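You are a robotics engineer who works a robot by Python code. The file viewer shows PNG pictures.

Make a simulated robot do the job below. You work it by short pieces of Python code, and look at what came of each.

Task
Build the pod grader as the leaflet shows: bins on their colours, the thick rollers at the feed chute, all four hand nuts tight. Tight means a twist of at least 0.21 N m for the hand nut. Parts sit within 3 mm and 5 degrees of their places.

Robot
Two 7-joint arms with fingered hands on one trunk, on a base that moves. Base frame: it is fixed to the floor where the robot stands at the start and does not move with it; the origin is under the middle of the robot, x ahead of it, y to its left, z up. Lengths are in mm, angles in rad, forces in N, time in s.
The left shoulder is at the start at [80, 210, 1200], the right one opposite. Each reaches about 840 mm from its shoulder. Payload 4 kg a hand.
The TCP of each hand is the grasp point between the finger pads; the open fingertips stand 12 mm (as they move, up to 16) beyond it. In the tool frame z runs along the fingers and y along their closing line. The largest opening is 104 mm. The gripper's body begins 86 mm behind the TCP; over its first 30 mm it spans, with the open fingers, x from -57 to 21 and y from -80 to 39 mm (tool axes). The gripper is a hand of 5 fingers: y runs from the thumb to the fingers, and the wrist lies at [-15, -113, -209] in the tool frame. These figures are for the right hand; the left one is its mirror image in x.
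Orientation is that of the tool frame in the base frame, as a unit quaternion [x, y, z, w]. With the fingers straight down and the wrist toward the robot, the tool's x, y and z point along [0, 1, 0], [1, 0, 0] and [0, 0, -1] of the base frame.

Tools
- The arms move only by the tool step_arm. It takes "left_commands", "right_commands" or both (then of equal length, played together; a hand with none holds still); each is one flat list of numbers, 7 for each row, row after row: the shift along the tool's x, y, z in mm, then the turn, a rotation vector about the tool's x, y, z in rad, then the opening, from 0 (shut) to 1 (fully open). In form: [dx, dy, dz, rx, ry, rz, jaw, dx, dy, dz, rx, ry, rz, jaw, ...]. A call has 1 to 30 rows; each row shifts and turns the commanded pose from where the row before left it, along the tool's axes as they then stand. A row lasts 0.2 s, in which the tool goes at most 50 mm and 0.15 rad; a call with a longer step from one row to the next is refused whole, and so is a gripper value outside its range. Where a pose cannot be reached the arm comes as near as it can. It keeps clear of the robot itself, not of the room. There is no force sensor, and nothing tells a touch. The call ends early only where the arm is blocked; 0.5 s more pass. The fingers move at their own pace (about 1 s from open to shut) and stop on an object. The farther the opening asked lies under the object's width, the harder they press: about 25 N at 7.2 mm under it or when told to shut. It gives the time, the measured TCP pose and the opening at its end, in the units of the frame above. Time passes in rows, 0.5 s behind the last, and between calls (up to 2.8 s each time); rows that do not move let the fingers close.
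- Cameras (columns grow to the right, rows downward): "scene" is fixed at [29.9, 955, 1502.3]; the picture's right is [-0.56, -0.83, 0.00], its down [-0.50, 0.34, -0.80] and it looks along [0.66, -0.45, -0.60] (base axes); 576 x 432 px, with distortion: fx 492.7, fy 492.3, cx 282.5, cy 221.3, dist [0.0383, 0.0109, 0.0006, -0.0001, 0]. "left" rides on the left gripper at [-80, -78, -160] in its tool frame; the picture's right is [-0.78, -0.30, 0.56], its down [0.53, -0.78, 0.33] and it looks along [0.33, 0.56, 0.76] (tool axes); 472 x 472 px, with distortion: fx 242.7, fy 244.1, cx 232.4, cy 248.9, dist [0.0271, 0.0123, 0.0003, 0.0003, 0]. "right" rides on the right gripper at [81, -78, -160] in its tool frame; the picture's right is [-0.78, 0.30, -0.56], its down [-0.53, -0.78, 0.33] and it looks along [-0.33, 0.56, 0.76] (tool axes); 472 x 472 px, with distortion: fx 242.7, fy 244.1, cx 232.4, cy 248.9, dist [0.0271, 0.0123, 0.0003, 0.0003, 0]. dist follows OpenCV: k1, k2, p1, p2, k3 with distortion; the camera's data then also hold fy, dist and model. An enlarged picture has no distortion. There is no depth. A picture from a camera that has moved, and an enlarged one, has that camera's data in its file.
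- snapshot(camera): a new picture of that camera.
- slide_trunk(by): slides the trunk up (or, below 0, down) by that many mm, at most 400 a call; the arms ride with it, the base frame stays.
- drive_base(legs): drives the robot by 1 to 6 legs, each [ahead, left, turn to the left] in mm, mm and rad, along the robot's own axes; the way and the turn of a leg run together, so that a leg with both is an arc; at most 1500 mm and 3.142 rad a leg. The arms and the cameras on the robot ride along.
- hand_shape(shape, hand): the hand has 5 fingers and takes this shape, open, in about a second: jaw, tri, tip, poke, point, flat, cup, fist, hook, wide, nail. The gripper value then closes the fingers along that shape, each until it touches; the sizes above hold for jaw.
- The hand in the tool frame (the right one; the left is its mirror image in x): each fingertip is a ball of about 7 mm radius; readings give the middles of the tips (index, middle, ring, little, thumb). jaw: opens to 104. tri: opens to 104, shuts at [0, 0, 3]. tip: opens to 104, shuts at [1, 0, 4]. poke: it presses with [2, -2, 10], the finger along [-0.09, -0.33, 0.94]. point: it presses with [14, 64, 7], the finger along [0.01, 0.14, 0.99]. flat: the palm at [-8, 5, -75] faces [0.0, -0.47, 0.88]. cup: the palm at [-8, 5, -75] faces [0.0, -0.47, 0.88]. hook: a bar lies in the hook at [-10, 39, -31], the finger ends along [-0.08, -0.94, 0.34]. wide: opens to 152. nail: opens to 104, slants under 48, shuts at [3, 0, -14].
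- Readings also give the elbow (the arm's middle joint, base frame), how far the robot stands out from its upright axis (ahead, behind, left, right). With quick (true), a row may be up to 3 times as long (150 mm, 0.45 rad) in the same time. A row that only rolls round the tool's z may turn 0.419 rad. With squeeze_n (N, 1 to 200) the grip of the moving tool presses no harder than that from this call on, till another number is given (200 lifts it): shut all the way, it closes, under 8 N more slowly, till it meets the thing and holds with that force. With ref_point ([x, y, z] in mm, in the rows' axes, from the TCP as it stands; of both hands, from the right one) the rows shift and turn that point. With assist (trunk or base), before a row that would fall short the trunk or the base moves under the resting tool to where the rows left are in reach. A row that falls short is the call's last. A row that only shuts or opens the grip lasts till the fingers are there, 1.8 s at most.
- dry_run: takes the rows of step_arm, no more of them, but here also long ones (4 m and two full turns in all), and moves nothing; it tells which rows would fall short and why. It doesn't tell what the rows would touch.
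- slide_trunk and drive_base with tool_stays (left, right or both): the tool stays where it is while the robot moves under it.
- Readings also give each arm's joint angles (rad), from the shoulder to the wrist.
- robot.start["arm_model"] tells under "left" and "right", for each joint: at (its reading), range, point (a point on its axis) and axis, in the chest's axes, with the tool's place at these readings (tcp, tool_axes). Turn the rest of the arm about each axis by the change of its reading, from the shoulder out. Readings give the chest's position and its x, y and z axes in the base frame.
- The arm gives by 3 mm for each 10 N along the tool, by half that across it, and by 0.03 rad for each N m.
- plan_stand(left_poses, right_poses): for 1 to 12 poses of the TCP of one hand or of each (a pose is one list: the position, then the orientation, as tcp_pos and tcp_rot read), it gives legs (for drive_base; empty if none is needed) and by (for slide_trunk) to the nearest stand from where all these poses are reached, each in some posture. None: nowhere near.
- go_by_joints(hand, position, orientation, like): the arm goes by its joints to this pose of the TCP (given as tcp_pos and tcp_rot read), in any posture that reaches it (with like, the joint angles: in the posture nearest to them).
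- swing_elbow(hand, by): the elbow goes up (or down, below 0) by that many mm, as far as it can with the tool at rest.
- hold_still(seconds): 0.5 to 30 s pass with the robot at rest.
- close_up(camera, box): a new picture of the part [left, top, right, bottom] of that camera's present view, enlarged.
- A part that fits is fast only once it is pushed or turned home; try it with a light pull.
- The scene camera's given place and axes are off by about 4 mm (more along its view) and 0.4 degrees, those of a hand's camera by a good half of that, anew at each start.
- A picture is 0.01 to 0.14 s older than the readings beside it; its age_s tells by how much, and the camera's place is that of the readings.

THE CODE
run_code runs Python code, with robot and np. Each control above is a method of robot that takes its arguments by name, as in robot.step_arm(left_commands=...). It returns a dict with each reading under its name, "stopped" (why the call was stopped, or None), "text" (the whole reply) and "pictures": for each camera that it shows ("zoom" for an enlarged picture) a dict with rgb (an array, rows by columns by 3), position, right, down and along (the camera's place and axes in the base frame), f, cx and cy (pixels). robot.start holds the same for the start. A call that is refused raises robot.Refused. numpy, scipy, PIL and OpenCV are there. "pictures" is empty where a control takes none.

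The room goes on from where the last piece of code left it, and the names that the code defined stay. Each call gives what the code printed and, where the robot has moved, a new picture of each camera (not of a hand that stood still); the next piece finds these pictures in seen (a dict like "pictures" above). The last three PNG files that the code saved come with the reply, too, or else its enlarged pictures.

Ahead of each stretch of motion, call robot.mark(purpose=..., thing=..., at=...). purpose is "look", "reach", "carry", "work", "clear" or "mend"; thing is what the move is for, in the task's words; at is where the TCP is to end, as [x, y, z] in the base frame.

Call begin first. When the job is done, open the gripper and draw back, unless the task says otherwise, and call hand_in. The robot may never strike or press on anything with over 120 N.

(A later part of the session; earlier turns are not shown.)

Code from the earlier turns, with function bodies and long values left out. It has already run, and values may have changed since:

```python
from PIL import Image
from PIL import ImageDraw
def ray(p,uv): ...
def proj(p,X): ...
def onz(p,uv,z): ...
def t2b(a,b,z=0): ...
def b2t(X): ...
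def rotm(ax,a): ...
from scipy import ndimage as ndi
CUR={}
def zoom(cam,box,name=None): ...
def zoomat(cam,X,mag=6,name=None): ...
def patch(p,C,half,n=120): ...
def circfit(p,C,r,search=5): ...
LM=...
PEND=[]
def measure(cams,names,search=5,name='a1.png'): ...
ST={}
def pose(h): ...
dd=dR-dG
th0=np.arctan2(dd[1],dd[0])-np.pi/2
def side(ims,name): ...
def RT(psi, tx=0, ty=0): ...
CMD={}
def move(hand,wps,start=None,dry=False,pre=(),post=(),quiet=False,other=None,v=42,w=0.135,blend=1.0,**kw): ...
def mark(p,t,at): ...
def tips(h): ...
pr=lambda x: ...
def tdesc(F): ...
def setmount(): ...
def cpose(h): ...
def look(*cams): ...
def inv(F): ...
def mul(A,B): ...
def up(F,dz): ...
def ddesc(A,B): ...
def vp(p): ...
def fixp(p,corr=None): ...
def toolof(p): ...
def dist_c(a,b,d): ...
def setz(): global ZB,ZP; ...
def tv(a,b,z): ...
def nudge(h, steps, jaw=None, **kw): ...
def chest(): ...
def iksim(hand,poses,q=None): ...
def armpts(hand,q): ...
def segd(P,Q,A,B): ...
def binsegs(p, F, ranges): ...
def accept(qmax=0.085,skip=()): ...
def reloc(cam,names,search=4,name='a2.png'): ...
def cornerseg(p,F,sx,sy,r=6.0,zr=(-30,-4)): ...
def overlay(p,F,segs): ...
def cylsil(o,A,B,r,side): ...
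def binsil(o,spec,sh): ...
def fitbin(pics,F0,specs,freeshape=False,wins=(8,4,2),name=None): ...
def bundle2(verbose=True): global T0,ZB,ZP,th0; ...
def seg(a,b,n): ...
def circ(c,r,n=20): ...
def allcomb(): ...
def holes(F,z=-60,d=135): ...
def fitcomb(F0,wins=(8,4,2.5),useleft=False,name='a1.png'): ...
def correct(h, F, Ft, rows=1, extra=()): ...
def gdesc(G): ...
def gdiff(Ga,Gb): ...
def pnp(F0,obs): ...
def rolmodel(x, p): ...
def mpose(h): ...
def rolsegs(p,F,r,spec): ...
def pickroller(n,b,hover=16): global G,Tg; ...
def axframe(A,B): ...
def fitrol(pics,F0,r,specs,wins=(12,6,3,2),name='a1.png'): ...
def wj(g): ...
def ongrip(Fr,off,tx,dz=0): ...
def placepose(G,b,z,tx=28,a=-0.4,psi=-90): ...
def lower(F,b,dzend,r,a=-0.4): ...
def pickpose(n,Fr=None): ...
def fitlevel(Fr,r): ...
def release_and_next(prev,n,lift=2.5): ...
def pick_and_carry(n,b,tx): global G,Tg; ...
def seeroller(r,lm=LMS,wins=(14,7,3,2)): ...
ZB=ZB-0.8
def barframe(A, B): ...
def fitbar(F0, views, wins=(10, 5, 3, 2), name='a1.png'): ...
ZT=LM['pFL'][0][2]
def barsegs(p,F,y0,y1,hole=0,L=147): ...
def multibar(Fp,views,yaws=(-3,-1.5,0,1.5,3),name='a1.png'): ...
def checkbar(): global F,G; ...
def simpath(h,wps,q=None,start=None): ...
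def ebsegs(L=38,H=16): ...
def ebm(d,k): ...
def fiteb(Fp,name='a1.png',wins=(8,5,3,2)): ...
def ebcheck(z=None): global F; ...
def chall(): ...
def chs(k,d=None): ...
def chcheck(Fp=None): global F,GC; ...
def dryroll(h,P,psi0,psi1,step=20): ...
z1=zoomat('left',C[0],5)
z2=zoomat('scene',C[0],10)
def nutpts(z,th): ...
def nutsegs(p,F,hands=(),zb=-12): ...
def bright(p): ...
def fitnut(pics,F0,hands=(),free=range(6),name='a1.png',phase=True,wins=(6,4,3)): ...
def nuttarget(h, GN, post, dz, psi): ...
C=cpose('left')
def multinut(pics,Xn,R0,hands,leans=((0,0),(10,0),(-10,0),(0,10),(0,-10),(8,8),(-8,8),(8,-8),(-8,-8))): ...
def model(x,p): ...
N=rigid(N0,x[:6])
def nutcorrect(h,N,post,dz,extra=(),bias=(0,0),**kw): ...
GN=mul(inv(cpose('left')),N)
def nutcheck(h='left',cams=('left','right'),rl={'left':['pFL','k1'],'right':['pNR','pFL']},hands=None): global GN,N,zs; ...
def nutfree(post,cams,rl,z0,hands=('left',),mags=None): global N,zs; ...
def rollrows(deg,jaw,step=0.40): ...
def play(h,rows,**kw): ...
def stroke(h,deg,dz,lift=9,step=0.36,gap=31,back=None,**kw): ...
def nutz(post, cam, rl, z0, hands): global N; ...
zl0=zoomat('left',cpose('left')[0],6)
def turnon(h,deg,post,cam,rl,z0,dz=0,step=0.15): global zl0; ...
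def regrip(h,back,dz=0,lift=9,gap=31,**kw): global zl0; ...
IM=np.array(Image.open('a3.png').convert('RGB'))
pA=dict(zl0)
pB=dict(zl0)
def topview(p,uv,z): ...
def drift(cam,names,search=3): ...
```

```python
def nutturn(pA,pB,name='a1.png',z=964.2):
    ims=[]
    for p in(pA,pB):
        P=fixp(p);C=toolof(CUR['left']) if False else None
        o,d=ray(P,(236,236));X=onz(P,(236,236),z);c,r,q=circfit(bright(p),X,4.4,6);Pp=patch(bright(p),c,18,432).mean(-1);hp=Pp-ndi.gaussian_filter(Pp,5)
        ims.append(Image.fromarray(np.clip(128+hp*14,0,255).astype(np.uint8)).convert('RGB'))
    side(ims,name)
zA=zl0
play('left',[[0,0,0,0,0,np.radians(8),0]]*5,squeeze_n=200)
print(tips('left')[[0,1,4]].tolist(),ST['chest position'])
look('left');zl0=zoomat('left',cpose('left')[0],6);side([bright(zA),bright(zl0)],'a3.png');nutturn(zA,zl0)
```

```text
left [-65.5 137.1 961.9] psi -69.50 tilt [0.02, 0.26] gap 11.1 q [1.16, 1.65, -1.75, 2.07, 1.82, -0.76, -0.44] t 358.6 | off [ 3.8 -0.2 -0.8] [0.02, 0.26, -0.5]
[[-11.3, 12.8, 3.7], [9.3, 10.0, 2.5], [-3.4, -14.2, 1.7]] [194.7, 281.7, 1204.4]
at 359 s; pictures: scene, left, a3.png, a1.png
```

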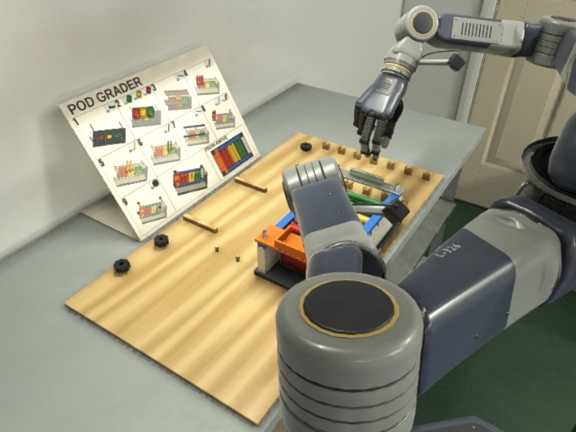

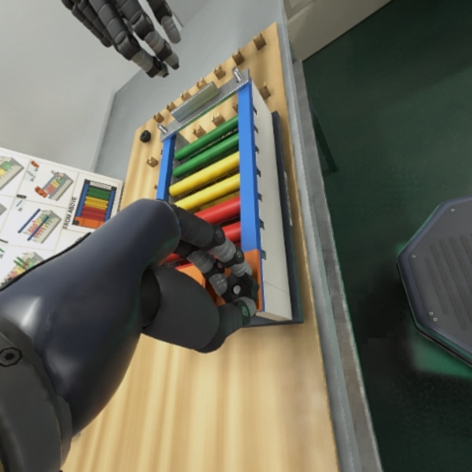

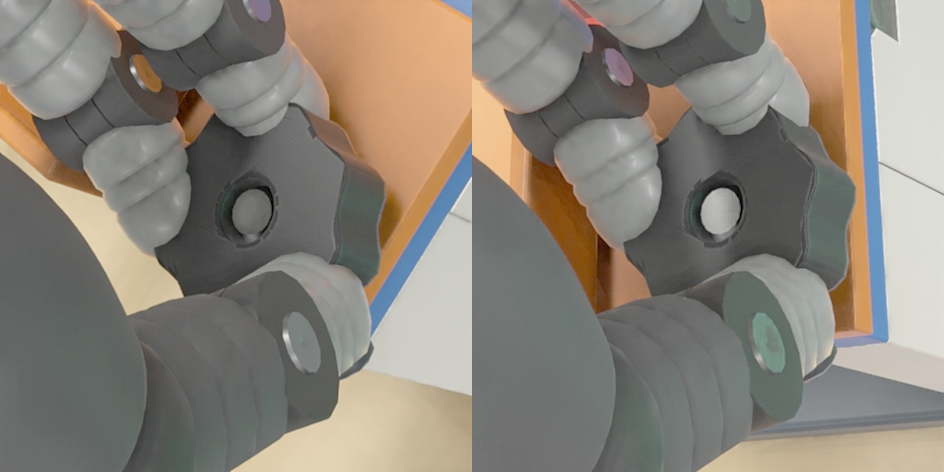

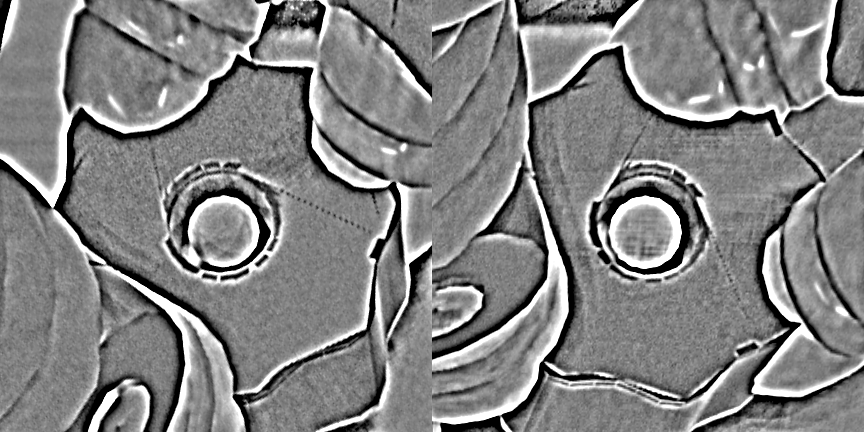

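```python
def twist(h,deg,n=None,**kw):
    global zl0
    zA=zl0;n=int(np.ceil(deg/8.4)) if n is None else n
    play(h,[[0,0,0,0,0,np.radians(deg)/n,0]]*n,**kw)
    print(tips(h)[[0,1,4]].tolist(),ST['chest position'])
    look(h);zl0=zoomat(h,cpose(h)[0],6);side([bright(zA),bright(zl0)],'a3.png');nutturn(zA,zl0)
twist('left',45)
```

```text
left [-64.3 134.8 961.7] psi -114.17 tilt [-0.11, 0.12] gap 11.1 q [0.94, 1.52, -1.62, 1.74, 2.12, -1.3, -1.28] t 360.3 | off [ 5.  -2.5 -1. ] [-0.11, 0.12, -0.83]
[[-10.0, 14.7, 5.5], [10.4, 8.8, 1.8], [-6.4, -13.5, 1.9]] [195.7, 280.2, 1201.0]
at 360 s; pictures: scene, left, a3.png, a1.png
```

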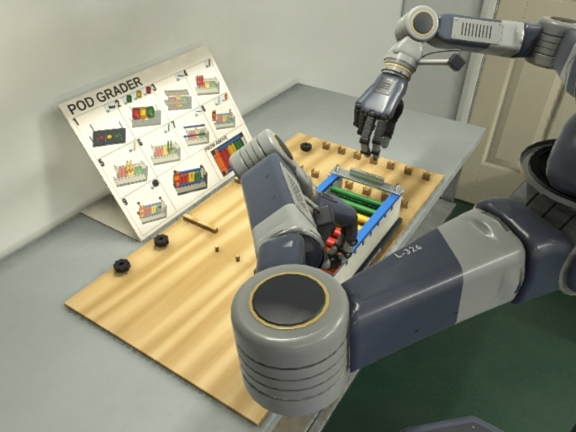

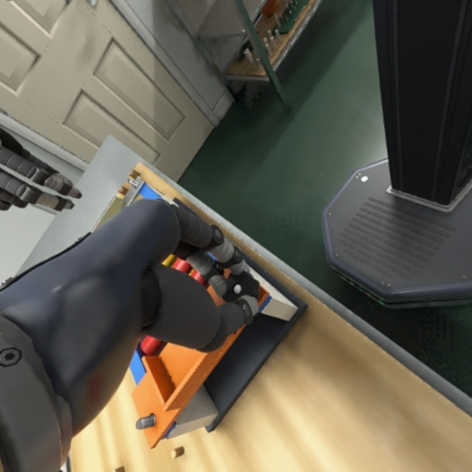

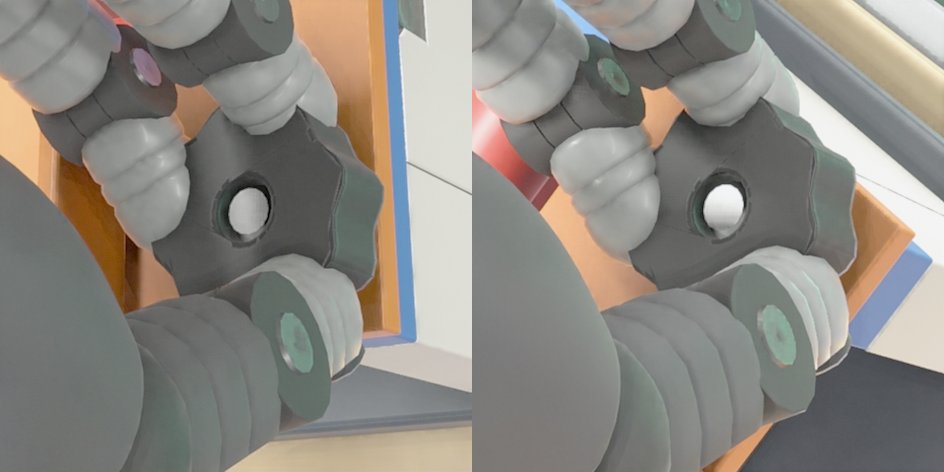

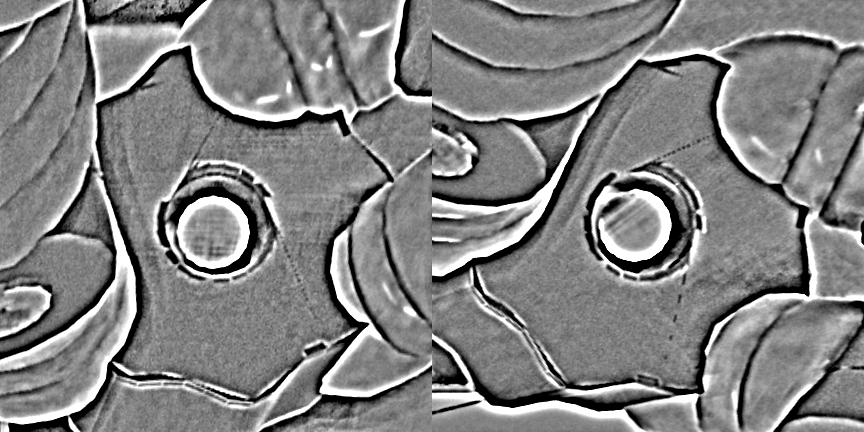

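```python
look('scene');S=fixp(CUR['scene'])
zs_=zoom('scene',[100,200,196,272]);side([zs_],'a1.png')
for uv in[(141.5,241),(262,160),(67,303),(301,133)]:
    print(uv,b2t(onz(S,uv,ZB)),b2t(onz(S,uv,ZB-12)))
K=LM['k1'][0];Pk=K+[0,0,-1.5]
P,R=CMD['left']
wl=[(P+tv(0,0,35),RT(-105),wj(42),20),(t2b(120,160,1005),RT(-45),wj(42)),(Pk+tv(-20,0,65),RT(-10),wj(42)),(Pk+tv(-1,0,24),RT(-10),wj(42),22)]
move('left',wl+[(Pk,RT(-10),wj(42))],start=CMD['left'],dry=True)
```

```text
(141.5, 241) [336.7 194.4 859.2] [349.3 185.2 847.2]
(262, 160) [ 320.2 -207.4  859.2] [ 332.5 -224.1  847.2]
(67, 303) [318.7 386.6 859.2] [330.9 381.  847.2]
(301, 133) [ 315.1 -389.9  859.2] [ 327.2 -410.   847.2]
left 18 rows: every row is in reach
left fingertips at the last pose, as now bent (base frame): [[823.0, 720.0, 868.0], [813.0, 739.0, 871.0], [797.0, 750.0, 940.0], [793.0, 761.0, 945.0], [794.0, 718.0, 871.0]]
at 360 s; pictures: scene, a1.png
```

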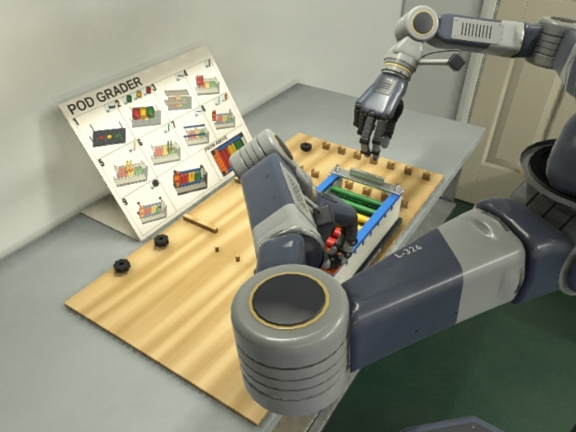

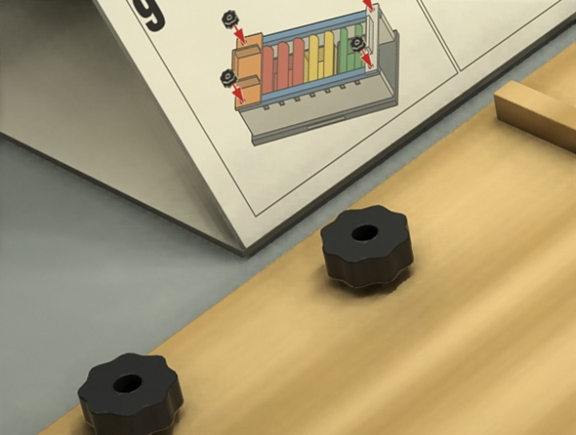

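```python
P,R=CMD['left']
mark('clear','hand nut',P+[0,0,35])
nudge('left',[(0,0,0,0,wj(34)),(0,0,10,0,wj(36))],squeeze_n=5)
nutz('pNL','right',['pNR','pFL'],964,('left',))
mark('reach','hand nut',Pk+[0,0,24])
wl=[(P+tv(8,0,38),RT(-100),wj(42),25),(t2b(120,160,1000),RT(-45),wj(42)),(Pk+tv(-22,0,65),RT(0),wj(42)),(Pk+tv(-2,1,24),RT(0),wj(42),22)]
move('left',wl,start=CMD['left'])
def nuthover(h,K,cams=('scene',)):
    global z1,C,dd
    look(h,*cams);C=cpose(h);z1=zoomat(h,K,5);c,rr,q=circfit(bright(z1),K,4.5,5);dd=b2t(c)-b2t(C[0]);print('nut',b2t(c),'r %.2f q %.2f'%(rr,q),'from TCP',dd,'reading-cam',b2t(pose(h)[0])-b2t(C[0]))
    side([overlay(z1,(c,np.eye(3)),circ((0,0,0),rr,12))]+[zoomat(k,K+[0,0,30],5) for k in cams],'a3.png')
nuthover('left',K)
```

```text
left [-68.2 135.1 975. ] psi -114.97 tilt [0.11, -0.23] gap 34.5 q [0.94, 1.53, -1.6, 1.75, 2.14, -1.33, -1.27] t 362.0 | off [ 1.1 -2.2  2.3]
reloc right ['pNR', 'pFL'] [-0.5  0.2  0.2]
nut top [-68.  135.  964.2] axis lean a,b deg [0. 0.] bottom [-68.  135.  948.2] phase 20.6 q 0.10
left [293.9 180.2 898.9] psi -0.14 tilt [0.35, 0.32] gap 39.9 q [0.29, 1.57, -2.08, 0.71, 1.62, -0.67, 0.57] t 366.1 | off [ 2.9 -1.   1.1] [0.35, 0.32, 0.14]
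nut [293.2 180.1 875.3] r 4.32 q 0.03 from TCP [ -0.2   0.  -23.6] reading-cam [0.6 0.1 0. ]
at 366 s; pictures: scene, left, a2.png, a1.png, a3.png
```

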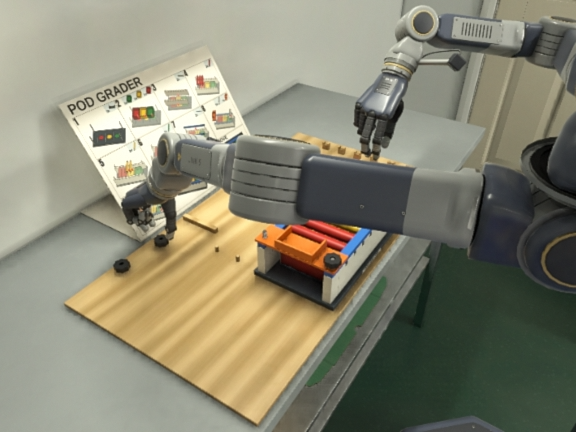

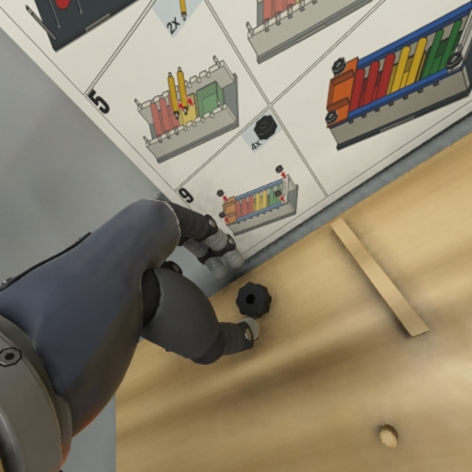

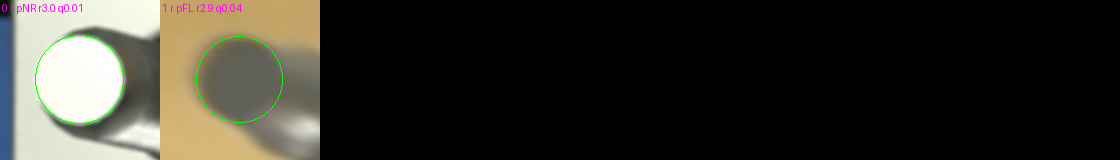

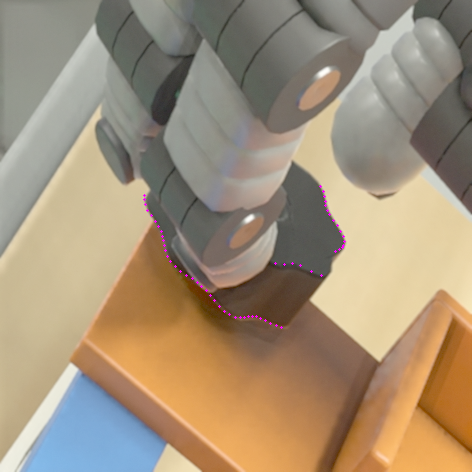

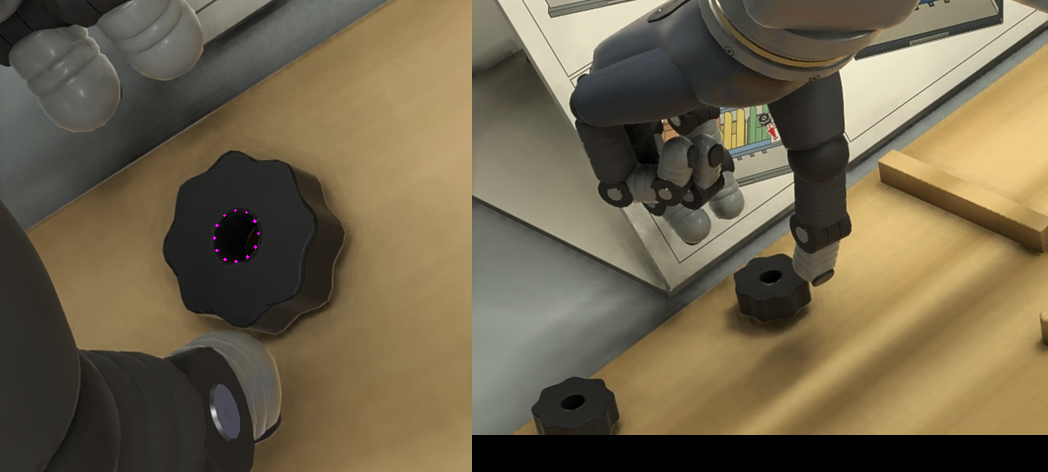

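```python
def nutpick(h,K,dd,sq=5,lift=(-8,0,30)):
    global z1,z2,C,N,GN
    mark('reach','hand nut',K+[0,0,-1.5]);dz=dd[2]-1.5
    nudge(h,[(dd[0],dd[1],dz*0.4,0,wj(38)),(0,0,dz*0.38,0,wj(36)),(0,0,dz*0.22,0,wj(35))])
    P,R=CMD[h];mark('carry','hand nut',P+tv(*lift))
    move(h,[(P+tv(0,0,10),R,0,8),(P+tv(*lift),R,0,14)],start=CMD[h],pre=(0,0,0),squeeze_n=sq)
    print(tips(h)[[0,1,4]].tolist())
    look(h,'scene');C=cpose(h);X=C[0]+[0,0,1.5];z1=zoomat(h,X-[0,0,6],5);z2=zoomat('scene',X-[0,0,6],12)
    c=circfit(bright(z1),X,4.4,6)[0]
    N=multinut([z1,z2],c,rotm([0,0,1],th0),(h,),leans=((0,0),(5,0),(-5,0),(0,5),(0,-5)));GN=mul(inv(C),N);print('in hand',GN[0],np.degrees(GN[1][:2,2]))
nutpick('left',K,dd)
```

```text
left [292.9 180.3 873.2] psi -0.14 tilt [0.35, 0.32] gap 33.9 q [0.28, 1.52, -2.08, 0.68, 1.59, -0.63, 0.58] t 367.2 | off [ 2.  -0.9  0.5]
left [283.1 179.4 903.6] psi -0.14 tilt [0.19, 0.29] gap 23.2 q [0.32, 1.62, -2.12, 0.8, 1.61, -0.66, 0.64] t 369.7 | off [ 0.2 -1.7  0.9] [0.19, 0.29, 0.14]
[[-9.5, 18.0, 4.7], [8.5, 18.5, 3.7], [-0.3, -20.1, 3.2]]
[np.float64(16.3), np.float64(16.3), np.float64(16.3), np.float64(16.3), np.float64(16.2)]
nut top [285.4 182.8 905.5] axis lean a,b deg [-1.2 -0.7] bottom [285.7 183.  889.5] phase 27.1 q 0.11
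in hand [ 0.7  1.2 -1.3] [-0.4 -1.4]
at 370 s; pictures: scene, left, a1.png
```

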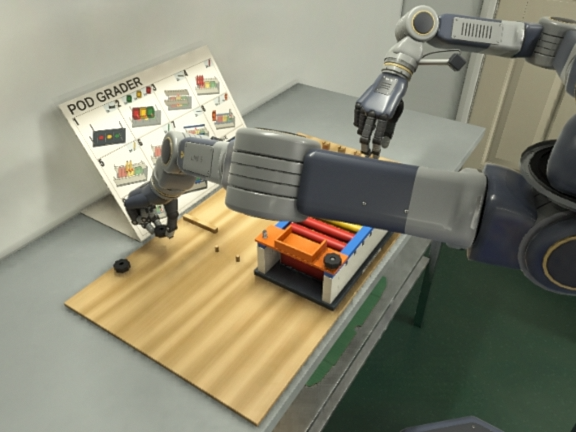

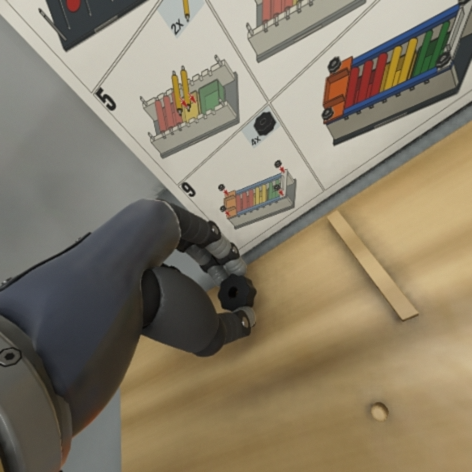

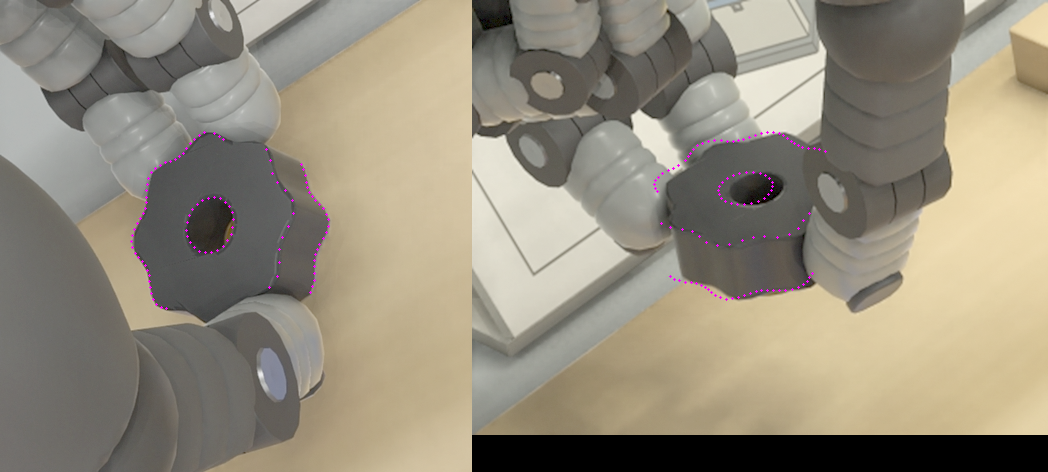

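```python
H=nuttarget('left',GN,'pFL',4,110);H=(H[0]+tv(0,1,0),H[1])
wl=[(t2b(230,170,975),RT(25),0,35),(t2b(110,140,1000),RT(90),0,35),(H[0]+[0,0,10],H[1],0,25),(H[0],H[1],0,10)]
move('left',wl,start=CMD['left'],dry=True,w=0.148)
q=simpath('left',[w[:2] for w in wl])
q=simpath('left',[(H[0]-[0,0,14],RT(p)) for p in(110,50,-10,-70,-125)],q,H)
```

```text
left 15 rows: every row is in reach
left fingertips at the last pose, as now bent (base frame): [[611.0, 619.0, 977.0], [598.0, 607.0, 977.0], [601.0, 579.0, 1044.0], [593.0, 571.0, 1049.0], [631.0, 584.0, 979.0]]
left 16 rows ................ [ 0.1  1.9 -2.2  1.1  2.  -1.8  2.8]
left 32 rows ................................ [ 0.5  1.6 -1.6  1.   2.2 -1.6 -1.7]
at 370 s; pictures: scene
```

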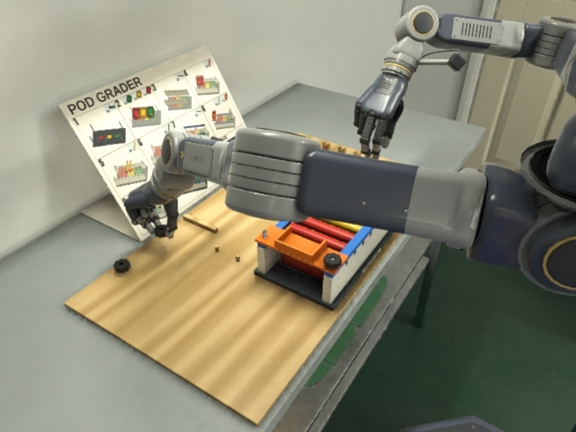

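```python
mark('carry','hand nut',H[0])
move('left',wl,start=CMD['left'],w=0.148)
look('left','scene','right');side([CUR['left'],CUR['scene'],CUR['right']],'a0.png')
print(tips('left')[[0,1,4]])
X=LM['pFL'][0]+[0,0,12]
side([zoomat('left',X,5),zoomat('scene',X,12),zoomat('right',X,10)],'a1.png')
```

```text
left [ 70.3 132.1 980.9] psi 109.99 tilt [0.96, -0.24] gap 24.4 q [0.09, 1.86, -2.09, 1.1, 1.87, -1.86, 2.79] t 373.7 | off [ 1.3 -3.  -0.5] [-0.43, 0.15, 0.01]
[[ -8.7  16.3   2.6]
 [  8.5  18.5   3.7]
 [ -0.3 -20.1   3.2]]
at 374 s; pictures: scene, left, a0.png, a1.png
```

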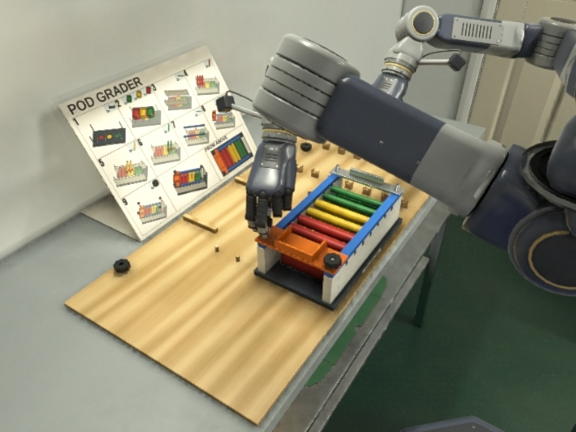

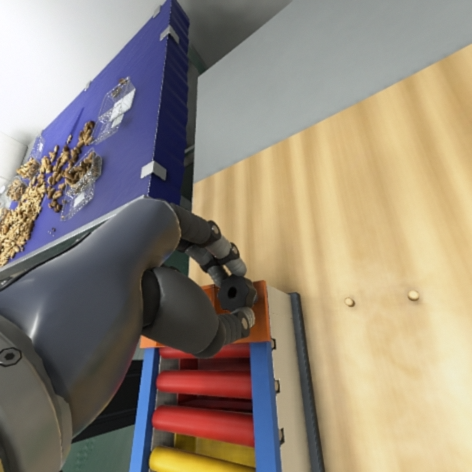

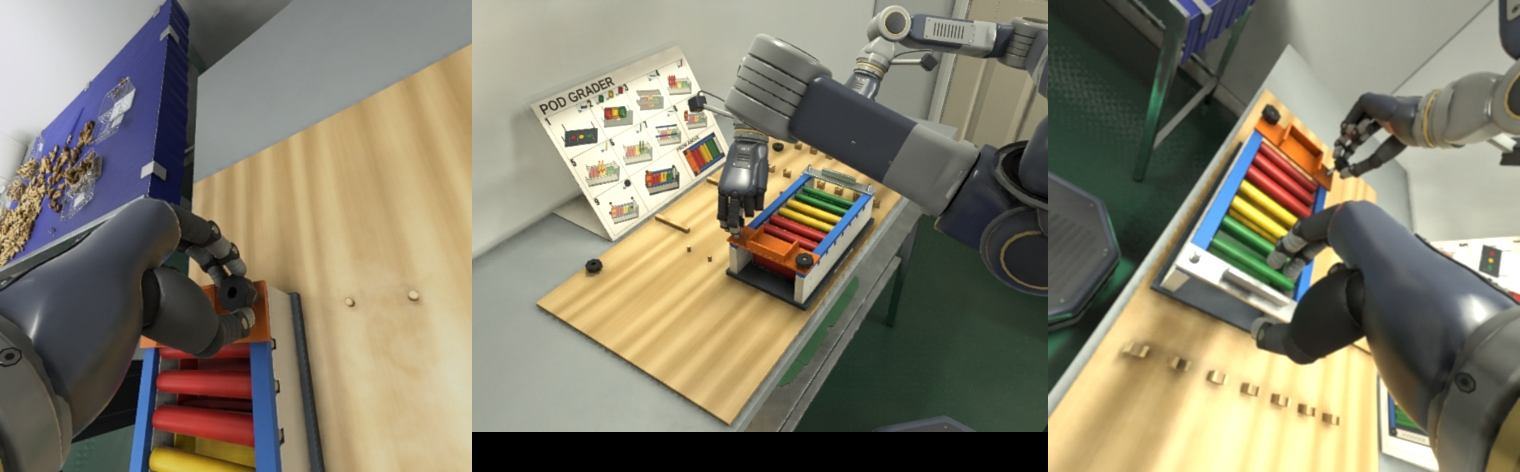

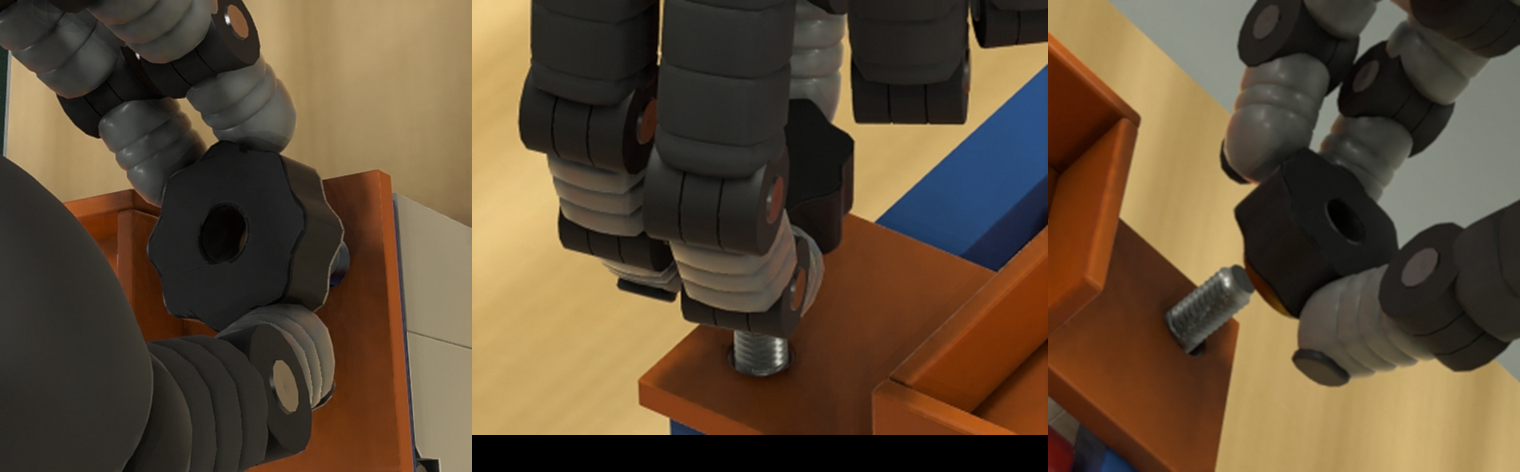

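```python
print({k:(b2t(LM[k][0]),LM[k][1]) for k in('gNL','gFL')})
measure(['left'],['gNL','gFL'],search=3,name='a3.png');print([(d['nm'],(b2t(d['c'])-b2t(LM[d['nm']][0])).round(2),round(d['r'],2),round(d['q'],2)) for d in PEND]);PEND.clear()
nutcheck('left',('left','right'),{'left':['gNL','gFL'],'right':['pNR','pFL']})
```

```text
{'gNL': (array([134.6, 135.1, 872.3]), 3.62), 'gFL': (array([186.8, 135. , 872.3]), 3.62)}
[('gNL', array([0.9, 0.6, 0. ]), np.float64(3.77), np.float64(0.11)), ('gFL', array([0.7, 0.5, 0. ]), np.float64(3.69), np.float64(0.07))]
reloc left ['gFL'] [-0.2 -0.4 -0.1]
reloc right ['pNR'] [-0.8 -0.4 -0.1]
pred [ 70.6 133.6 982.4] [[-8.7, 16.3, 2.6], [8.5, 18.5, 3.7], [-0.3, -20.1, 3.2]]
hole [ 70.7 133.  984. ] [0.1 0.1]
[np.float64(19.6), np.float64(19.6), np.float64(19.6), np.float64(19.5), np.float64(19.5)]
nut top [ 70.8 133.  984. ] axis lean a,b deg [-2.3  0.3] bottom [ 71.4 132.9 968. ] phase 0.6 q 0.10
in hand [ 0.7  0.6 -2.8]
at 374 s; pictures: a3.png, a2.png, a1.png
```

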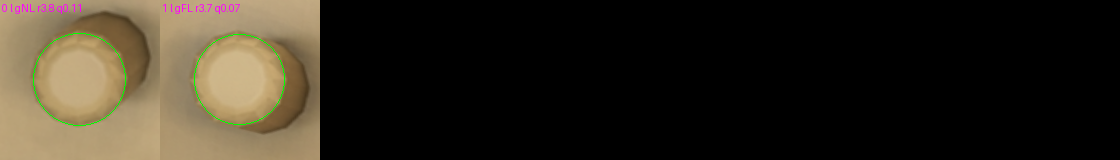

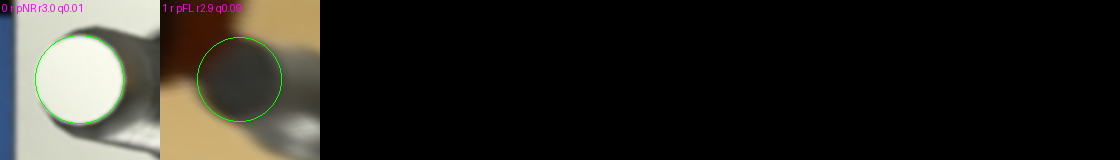

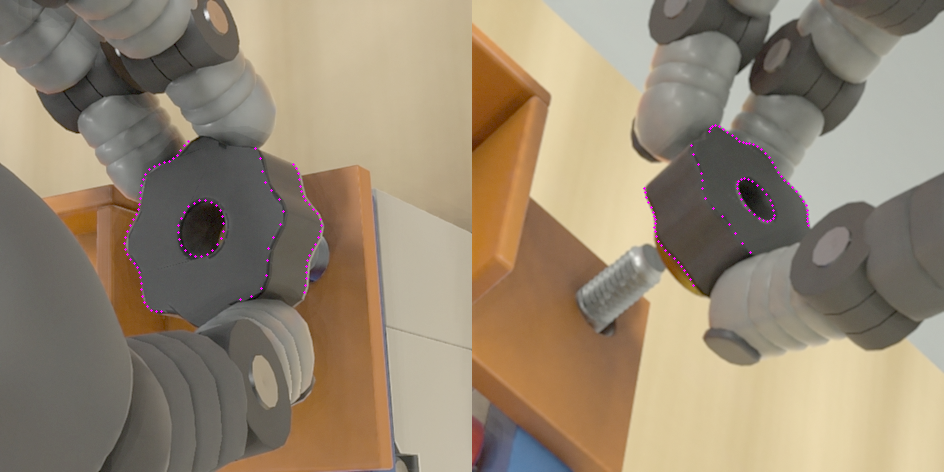

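```python
drift('right',['pFL','pNR'],2)
nutcorrect('left',N,'pFL',1.5)
nutcheck('left',('left','right'),{'left':['gNL','gFL'],'right':['pNR','pFL']})
```

```text
right pFL [0.1 0.7 0. ] r 2.85 q 0.08
right pNR [0. 0. 0.] r 3.00 q 0.01
left [ 68.9 134.8 978.2] psi 109.99 tilt [0.31, 1.72] gap 24.3 q [0.09, 1.84, -2.1, 1.08, 1.87, -1.87, 2.76] t 374.3 | off [ 2.8 -2.2  0.7]
reloc left ['gFL'] [ 0.1 -0.8 -0.1]
reloc right ['pNR'] [-0.7 -0.4 -0.1]
pred [ 68.8 134.9 980.2] [[-8.2, 17.0, 2.9], [9.5, 17.6, 3.9], [-0.5, -20.3, 3.5]]
hole [ 69.5 135.  980.2] [0. 0.]
[np.float64(19.1), np.float64(19.0), np.float64(19.0), np.float64(19.0), np.float64(18.9)]
nut top [ 69.3 135.1 980. ] axis lean a,b deg [-0.3  0.4] bottom [ 69.4 134.9 964. ] phase 2.6 q 0.10
in hand [ 0.1  0.6 -2.6]
at 374 s; pictures: scene, left, a2.png, a1.png
```

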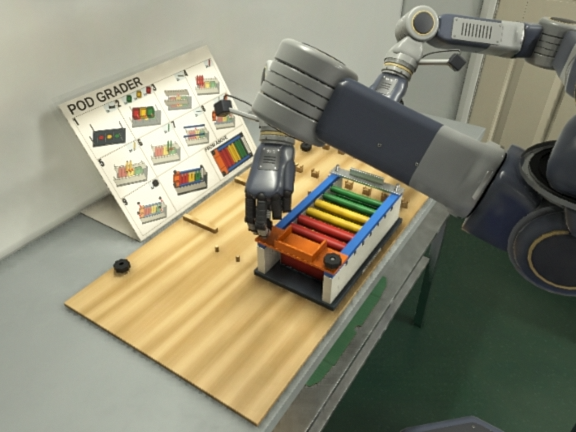

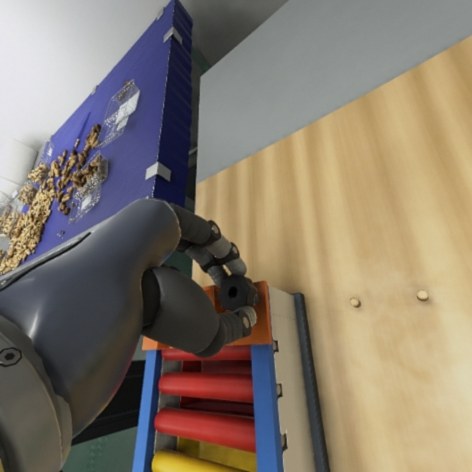

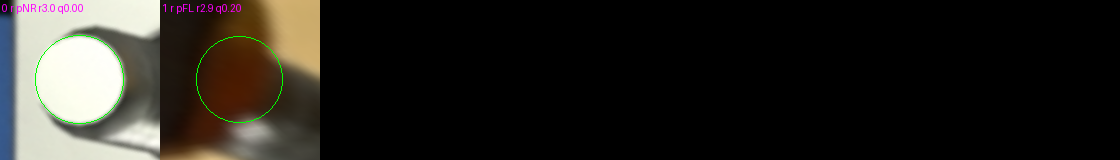

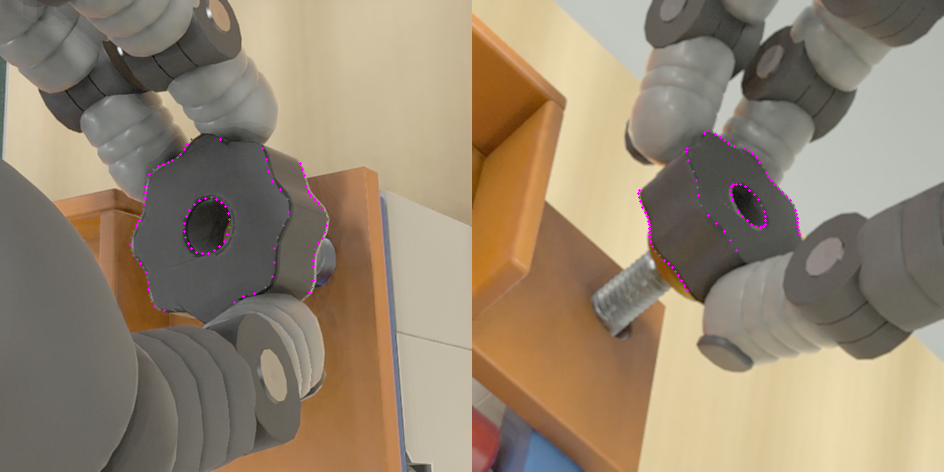

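```python
mark('carry','hand nut',CMD['left'][0]+[0,0,-10])
nudge('left',[(-1.3,0,-0.5,0),(0,0,-2,0),(0,0,-3,0)])
nutcheck('left',('left','right'),{'left':['gNL','gFL'],'right':['pNR']})
```

```text
left [ 67.5 134.6 972.4] psi 109.99 tilt [0.36, 1.61] gap 22.4 q [0.09, 1.83, -2.1, 1.09, 1.86, -1.86, 2.77] t 375.4 | off [ 2.7 -2.4  0.4]
reloc left ['gFL'] [ 0.2 -0.4 -0.1]
reloc right ['pNR'] [-0.7 -0.4 -0.1]
pred [ 67.5 134.9 974.9] [[-7.6, 17.7, 3.4], [9.5, 17.6, 3.9], [-1.1, -18.5, 3.4]]
hole [ 67.2 135.1 975. ] [0. 0.]
[np.float64(18.9), np.float64(18.7), np.float64(18.6), np.float64(18.6), np.float64(18.5)]
nut top [ 67.2 135.2 974.8] axis lean a,b deg [-1.5  1. ] bottom [ 67.6 134.9 958.8] phase 3.9 q 0.10
in hand [ 0.3  0.9 -2.5]
at 375 s; pictures: scene, left, a2.png, a1.png
```

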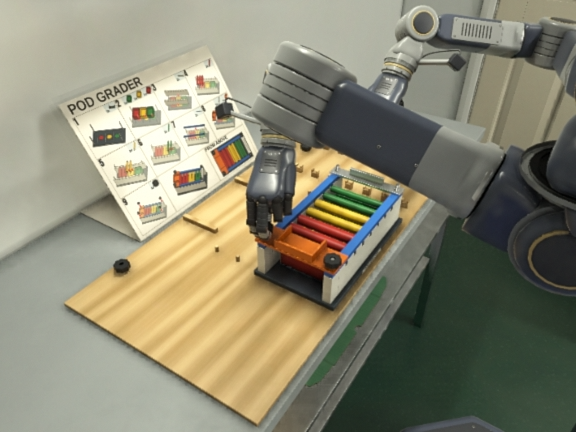

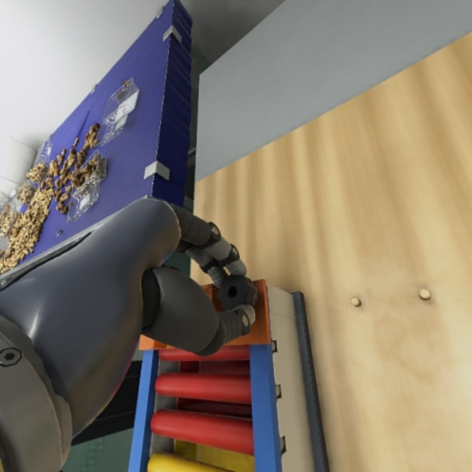

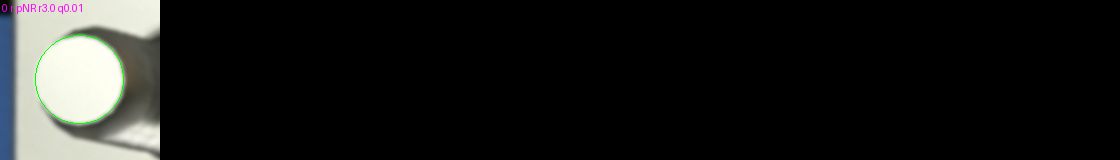

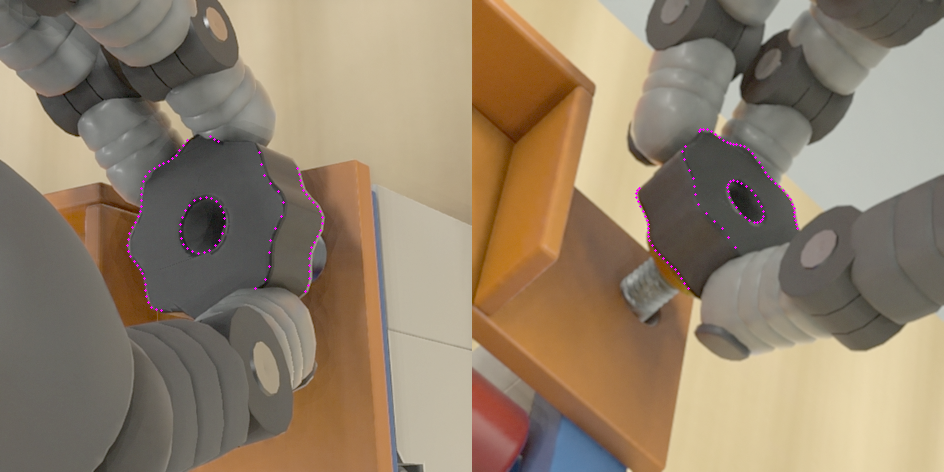

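```python
P,R=CMD['left'];PO=LM['pFL'][0]
Pn=P+tv(1.0,0,-6.0)
mark('work','hand nut',Pn)
move('left',[(Pn,RT(110),0,3)],start=CMD['left'])
play('left',rollrows(110,0,0.33),squeeze_n=8)
nutz('pFL','right',['pNR'],969,('left',));print(tips('left')[[0,1,4]].tolist())
side([bright(zoomat('right',PO+tv(-20,0,0),10)),zoomat('scene',PO+tv(-20,0,0),12)],'a3.png')
```

```text
left [ 67.7 134.4 967. ] psi 109.88 tilt [-0.23, 0.28] gap 21.2 q [0.08, 1.82, -2.11, 1.1, 1.85, -1.85, 2.79] t 376.5 | off [ 1.9 -2.6  1. ] [-0.23, 0.28, 0.12]
left [ 68.7 134.9 967. ] psi -0.24 tilt [0.06, 0.51] gap 19.7 q [0.7, 1.82, -1.85, 1.88, 1.04, -1.04, 1.42] t 378.4 | off [ 2.9 -2.1  1. ] [0.06, 0.51, 0.24]
reloc right ['pNR'] [-0.8 -0.4 -0.1]
nut top [ 68.  135.  969.4] axis lean a,b deg [0. 0.] bottom [ 68.  135.  953.4] phase 31.7 q 0.08
[[-8.5, 15.7, 3.8], [9.0, 17.4, 3.3], [0.1, -18.4, 3.2]]
at 378 s; pictures: scene, left, a2.png, a1.png, a3.png
```

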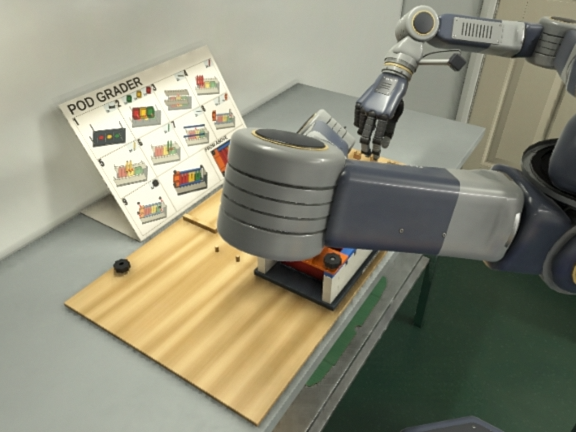

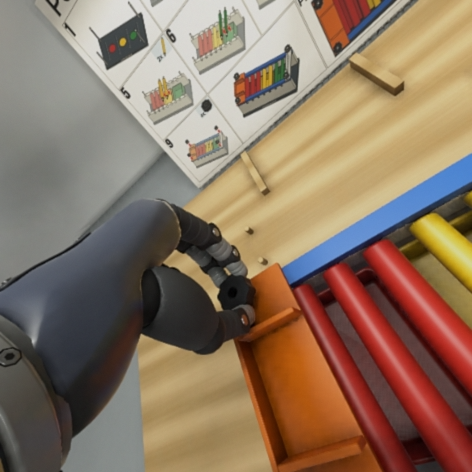

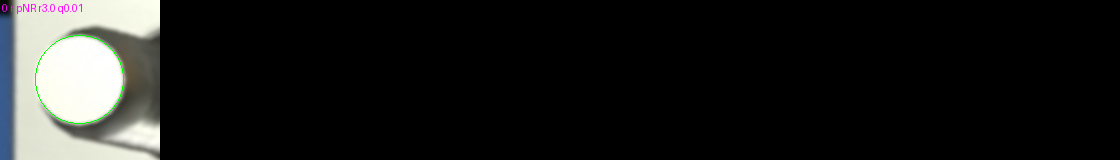

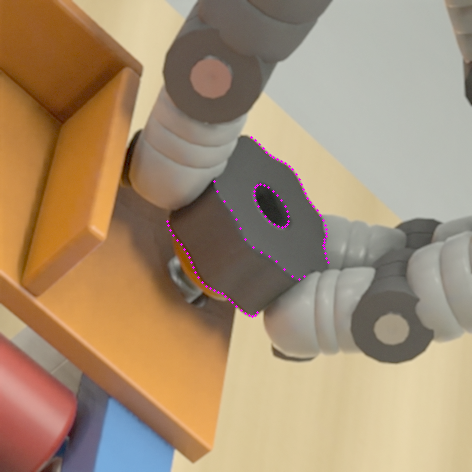

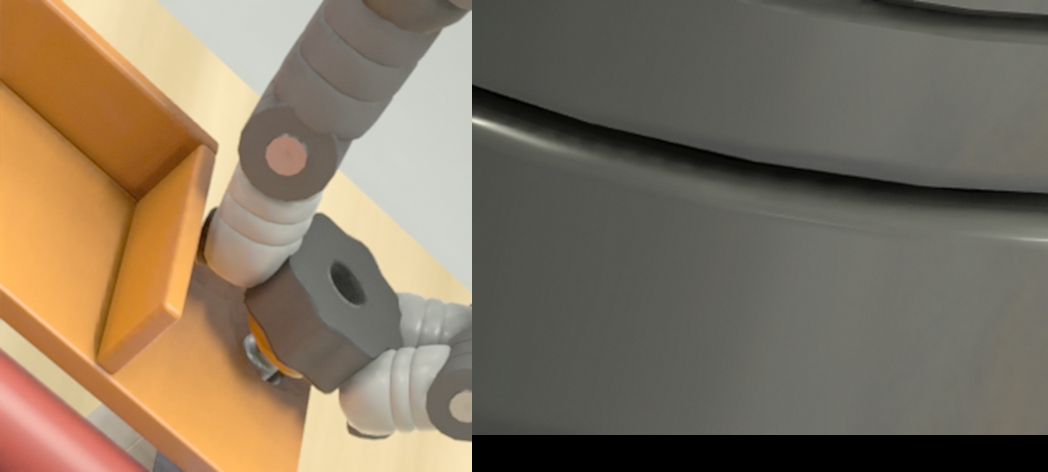

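```python
play('left',rollrows(125,0,0.33))
nutz('pFL','right',['pNR'],969,('left',))
stroke('left',235,0.0,lift=10,squeeze_n=9);nutz('pFL','right',['pNR'],968.2,('left',));print(tips('left')[[0,1,4]].tolist())
```

```text
left [ 67.9 135.8 967. ] psi -125.32 tilt [-0.37, -0.19] gap 20.2 q [0.53, 1.5, -1.53, 1.0, 2.13, -1.65, -1.68] t 380.6 | off [ 2.1 -1.1  1. ] [-0.37, -0.19, 0.32]
reloc right ['pNR'] [-0.7 -0.4 -0.2]
nut top [ 68.  135.  968.6] axis lean a,b deg [0. 0.] bottom [ 68.  135.  952.6] phase 41.6 q 0.10
left [ 68.2 135.7 967.7] psi -124.75 tilt [-0.35, -0.08] gap 19.1 q [0.53, 1.49, -1.52, 1.01, 2.12, -1.64, -1.67] t 388.4 | off [ 2.4 -1.3  1.7] [-0.35, -0.08, -0.25]
reloc right ['pNR'] [-0.6 -0.3 -0.1]
nut top [ 68. 135. 966.] axis lean a,b deg [0. 0.] bottom [ 68. 135. 950.] phase 24.4 q 0.15
[[-9.1, 17.3, 4.5], [9.2, 17.0, 3.8], [-1.3, -19.0, 2.4]]
at 388 s; pictures: scene, left, a2.png, a1.png
```

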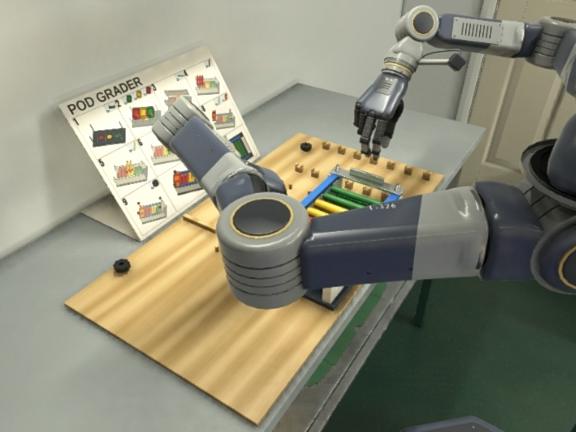

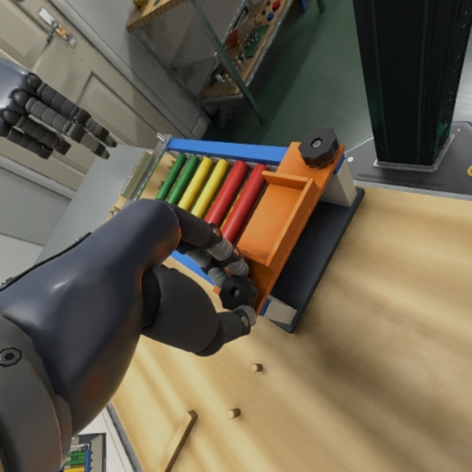

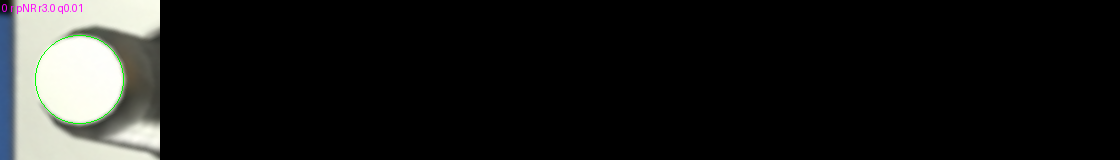

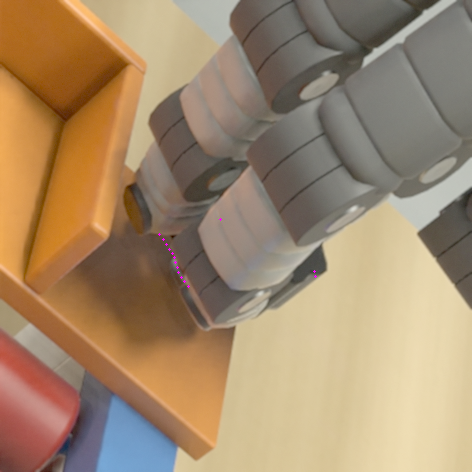

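```python
def nutdepth(h,post,z0,name='a1.png'):
    global zl0,N
    look(h);X0=np.r_[LM[post][0][:2],z0];z=zoomat(h,X0-[0,0,3],6);zl0=z;p=bright(z)
    c=circfit(p,X0,4.4,4)[0]
    import io,contextlib
    with contextlib.redirect_stdout(io.StringIO()): N=fitnut([z],(c,rotm([0,0,1],th0)),(h,),free=[0,1,5],name=None,wins=(5,3,2))
    c=N[0];o=fixp(z)['position'];d=(c-o)/(c-o)[2];u=d[:2]/np.linalg.norm(d[:2])
    # post tip: circle of r 3 under the hole, searched along the view
    g=np.sqrt(sum(ndi.gaussian_gradient_magnitude(p['rgb'][...,k],1.2)**2 for k in range(3)));best=[]
    an=np.linspace(0,2*np.pi,48,endpoint=False);D=np.stack([np.cos(an),np.sin(an),0*an],-1)
    for dep in np.arange(0.5,7.5,0.05):
        X=c-[0,0,dep]+3*D;top=o+(X-o)*((c[2]-o[2])/(X[:,2]-o[2]))[:,None];vis=np.linalg.norm(top-c,axis=1)<3.9
        if vis.sum()<8: continue
        uv=proj(fixp(z),X[vis]);best.append((np.median(ndi.map_coordinates(g,[uv[:,1],uv[:,0]],order=1)),dep))
    dep=max(best)[1];ph=(np.degrees(np.arctan2(N[1][1,0],N[1][0,0])-th0))%45
    print('nut top %.2f phase %.1f'%(ZT+dep,ph),'in tool',mul(inv(cpose(h)),N)[0].round(1))
    im=overlay(p,(c-[0,0,dep],np.eye(3)),circ((0,0,0),3,10));dr=ImageDraw.Draw(im)
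    for uu,vv in proj(fixp(z),nutsegs(z,N,(h,)).mean(1)@N[1].T+N[0]): dr.point([uu,vv],fill=(0,255,0))
    im.save(name);return ZT+dep
nutdepth('left','pFL',967.8)
```

```text
nut top 969.20 phase 34.7 in tool [-0.7  0.1 -1.9]
at 388 s; pictures: a1.png
```

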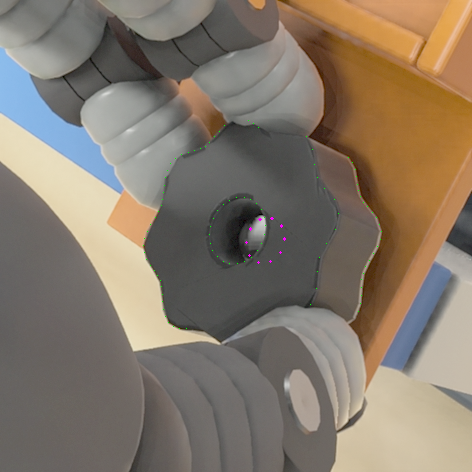

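```python
z=zoomat('left',N[0],20);p=bright(z)
side([p]+[overlay(p,(N[0]-[0,0,d],np.eye(3)),circ((0,0,0),3,24)+circ((0,0,d),4.3,24)) for d in(5.2,6.6)],'a1.png')
side([bright(zoomat('right',PO+tv(0,0,-5),14))],'a2.png')
```

```text
at 388 s; pictures: a1.png, a2.png
```

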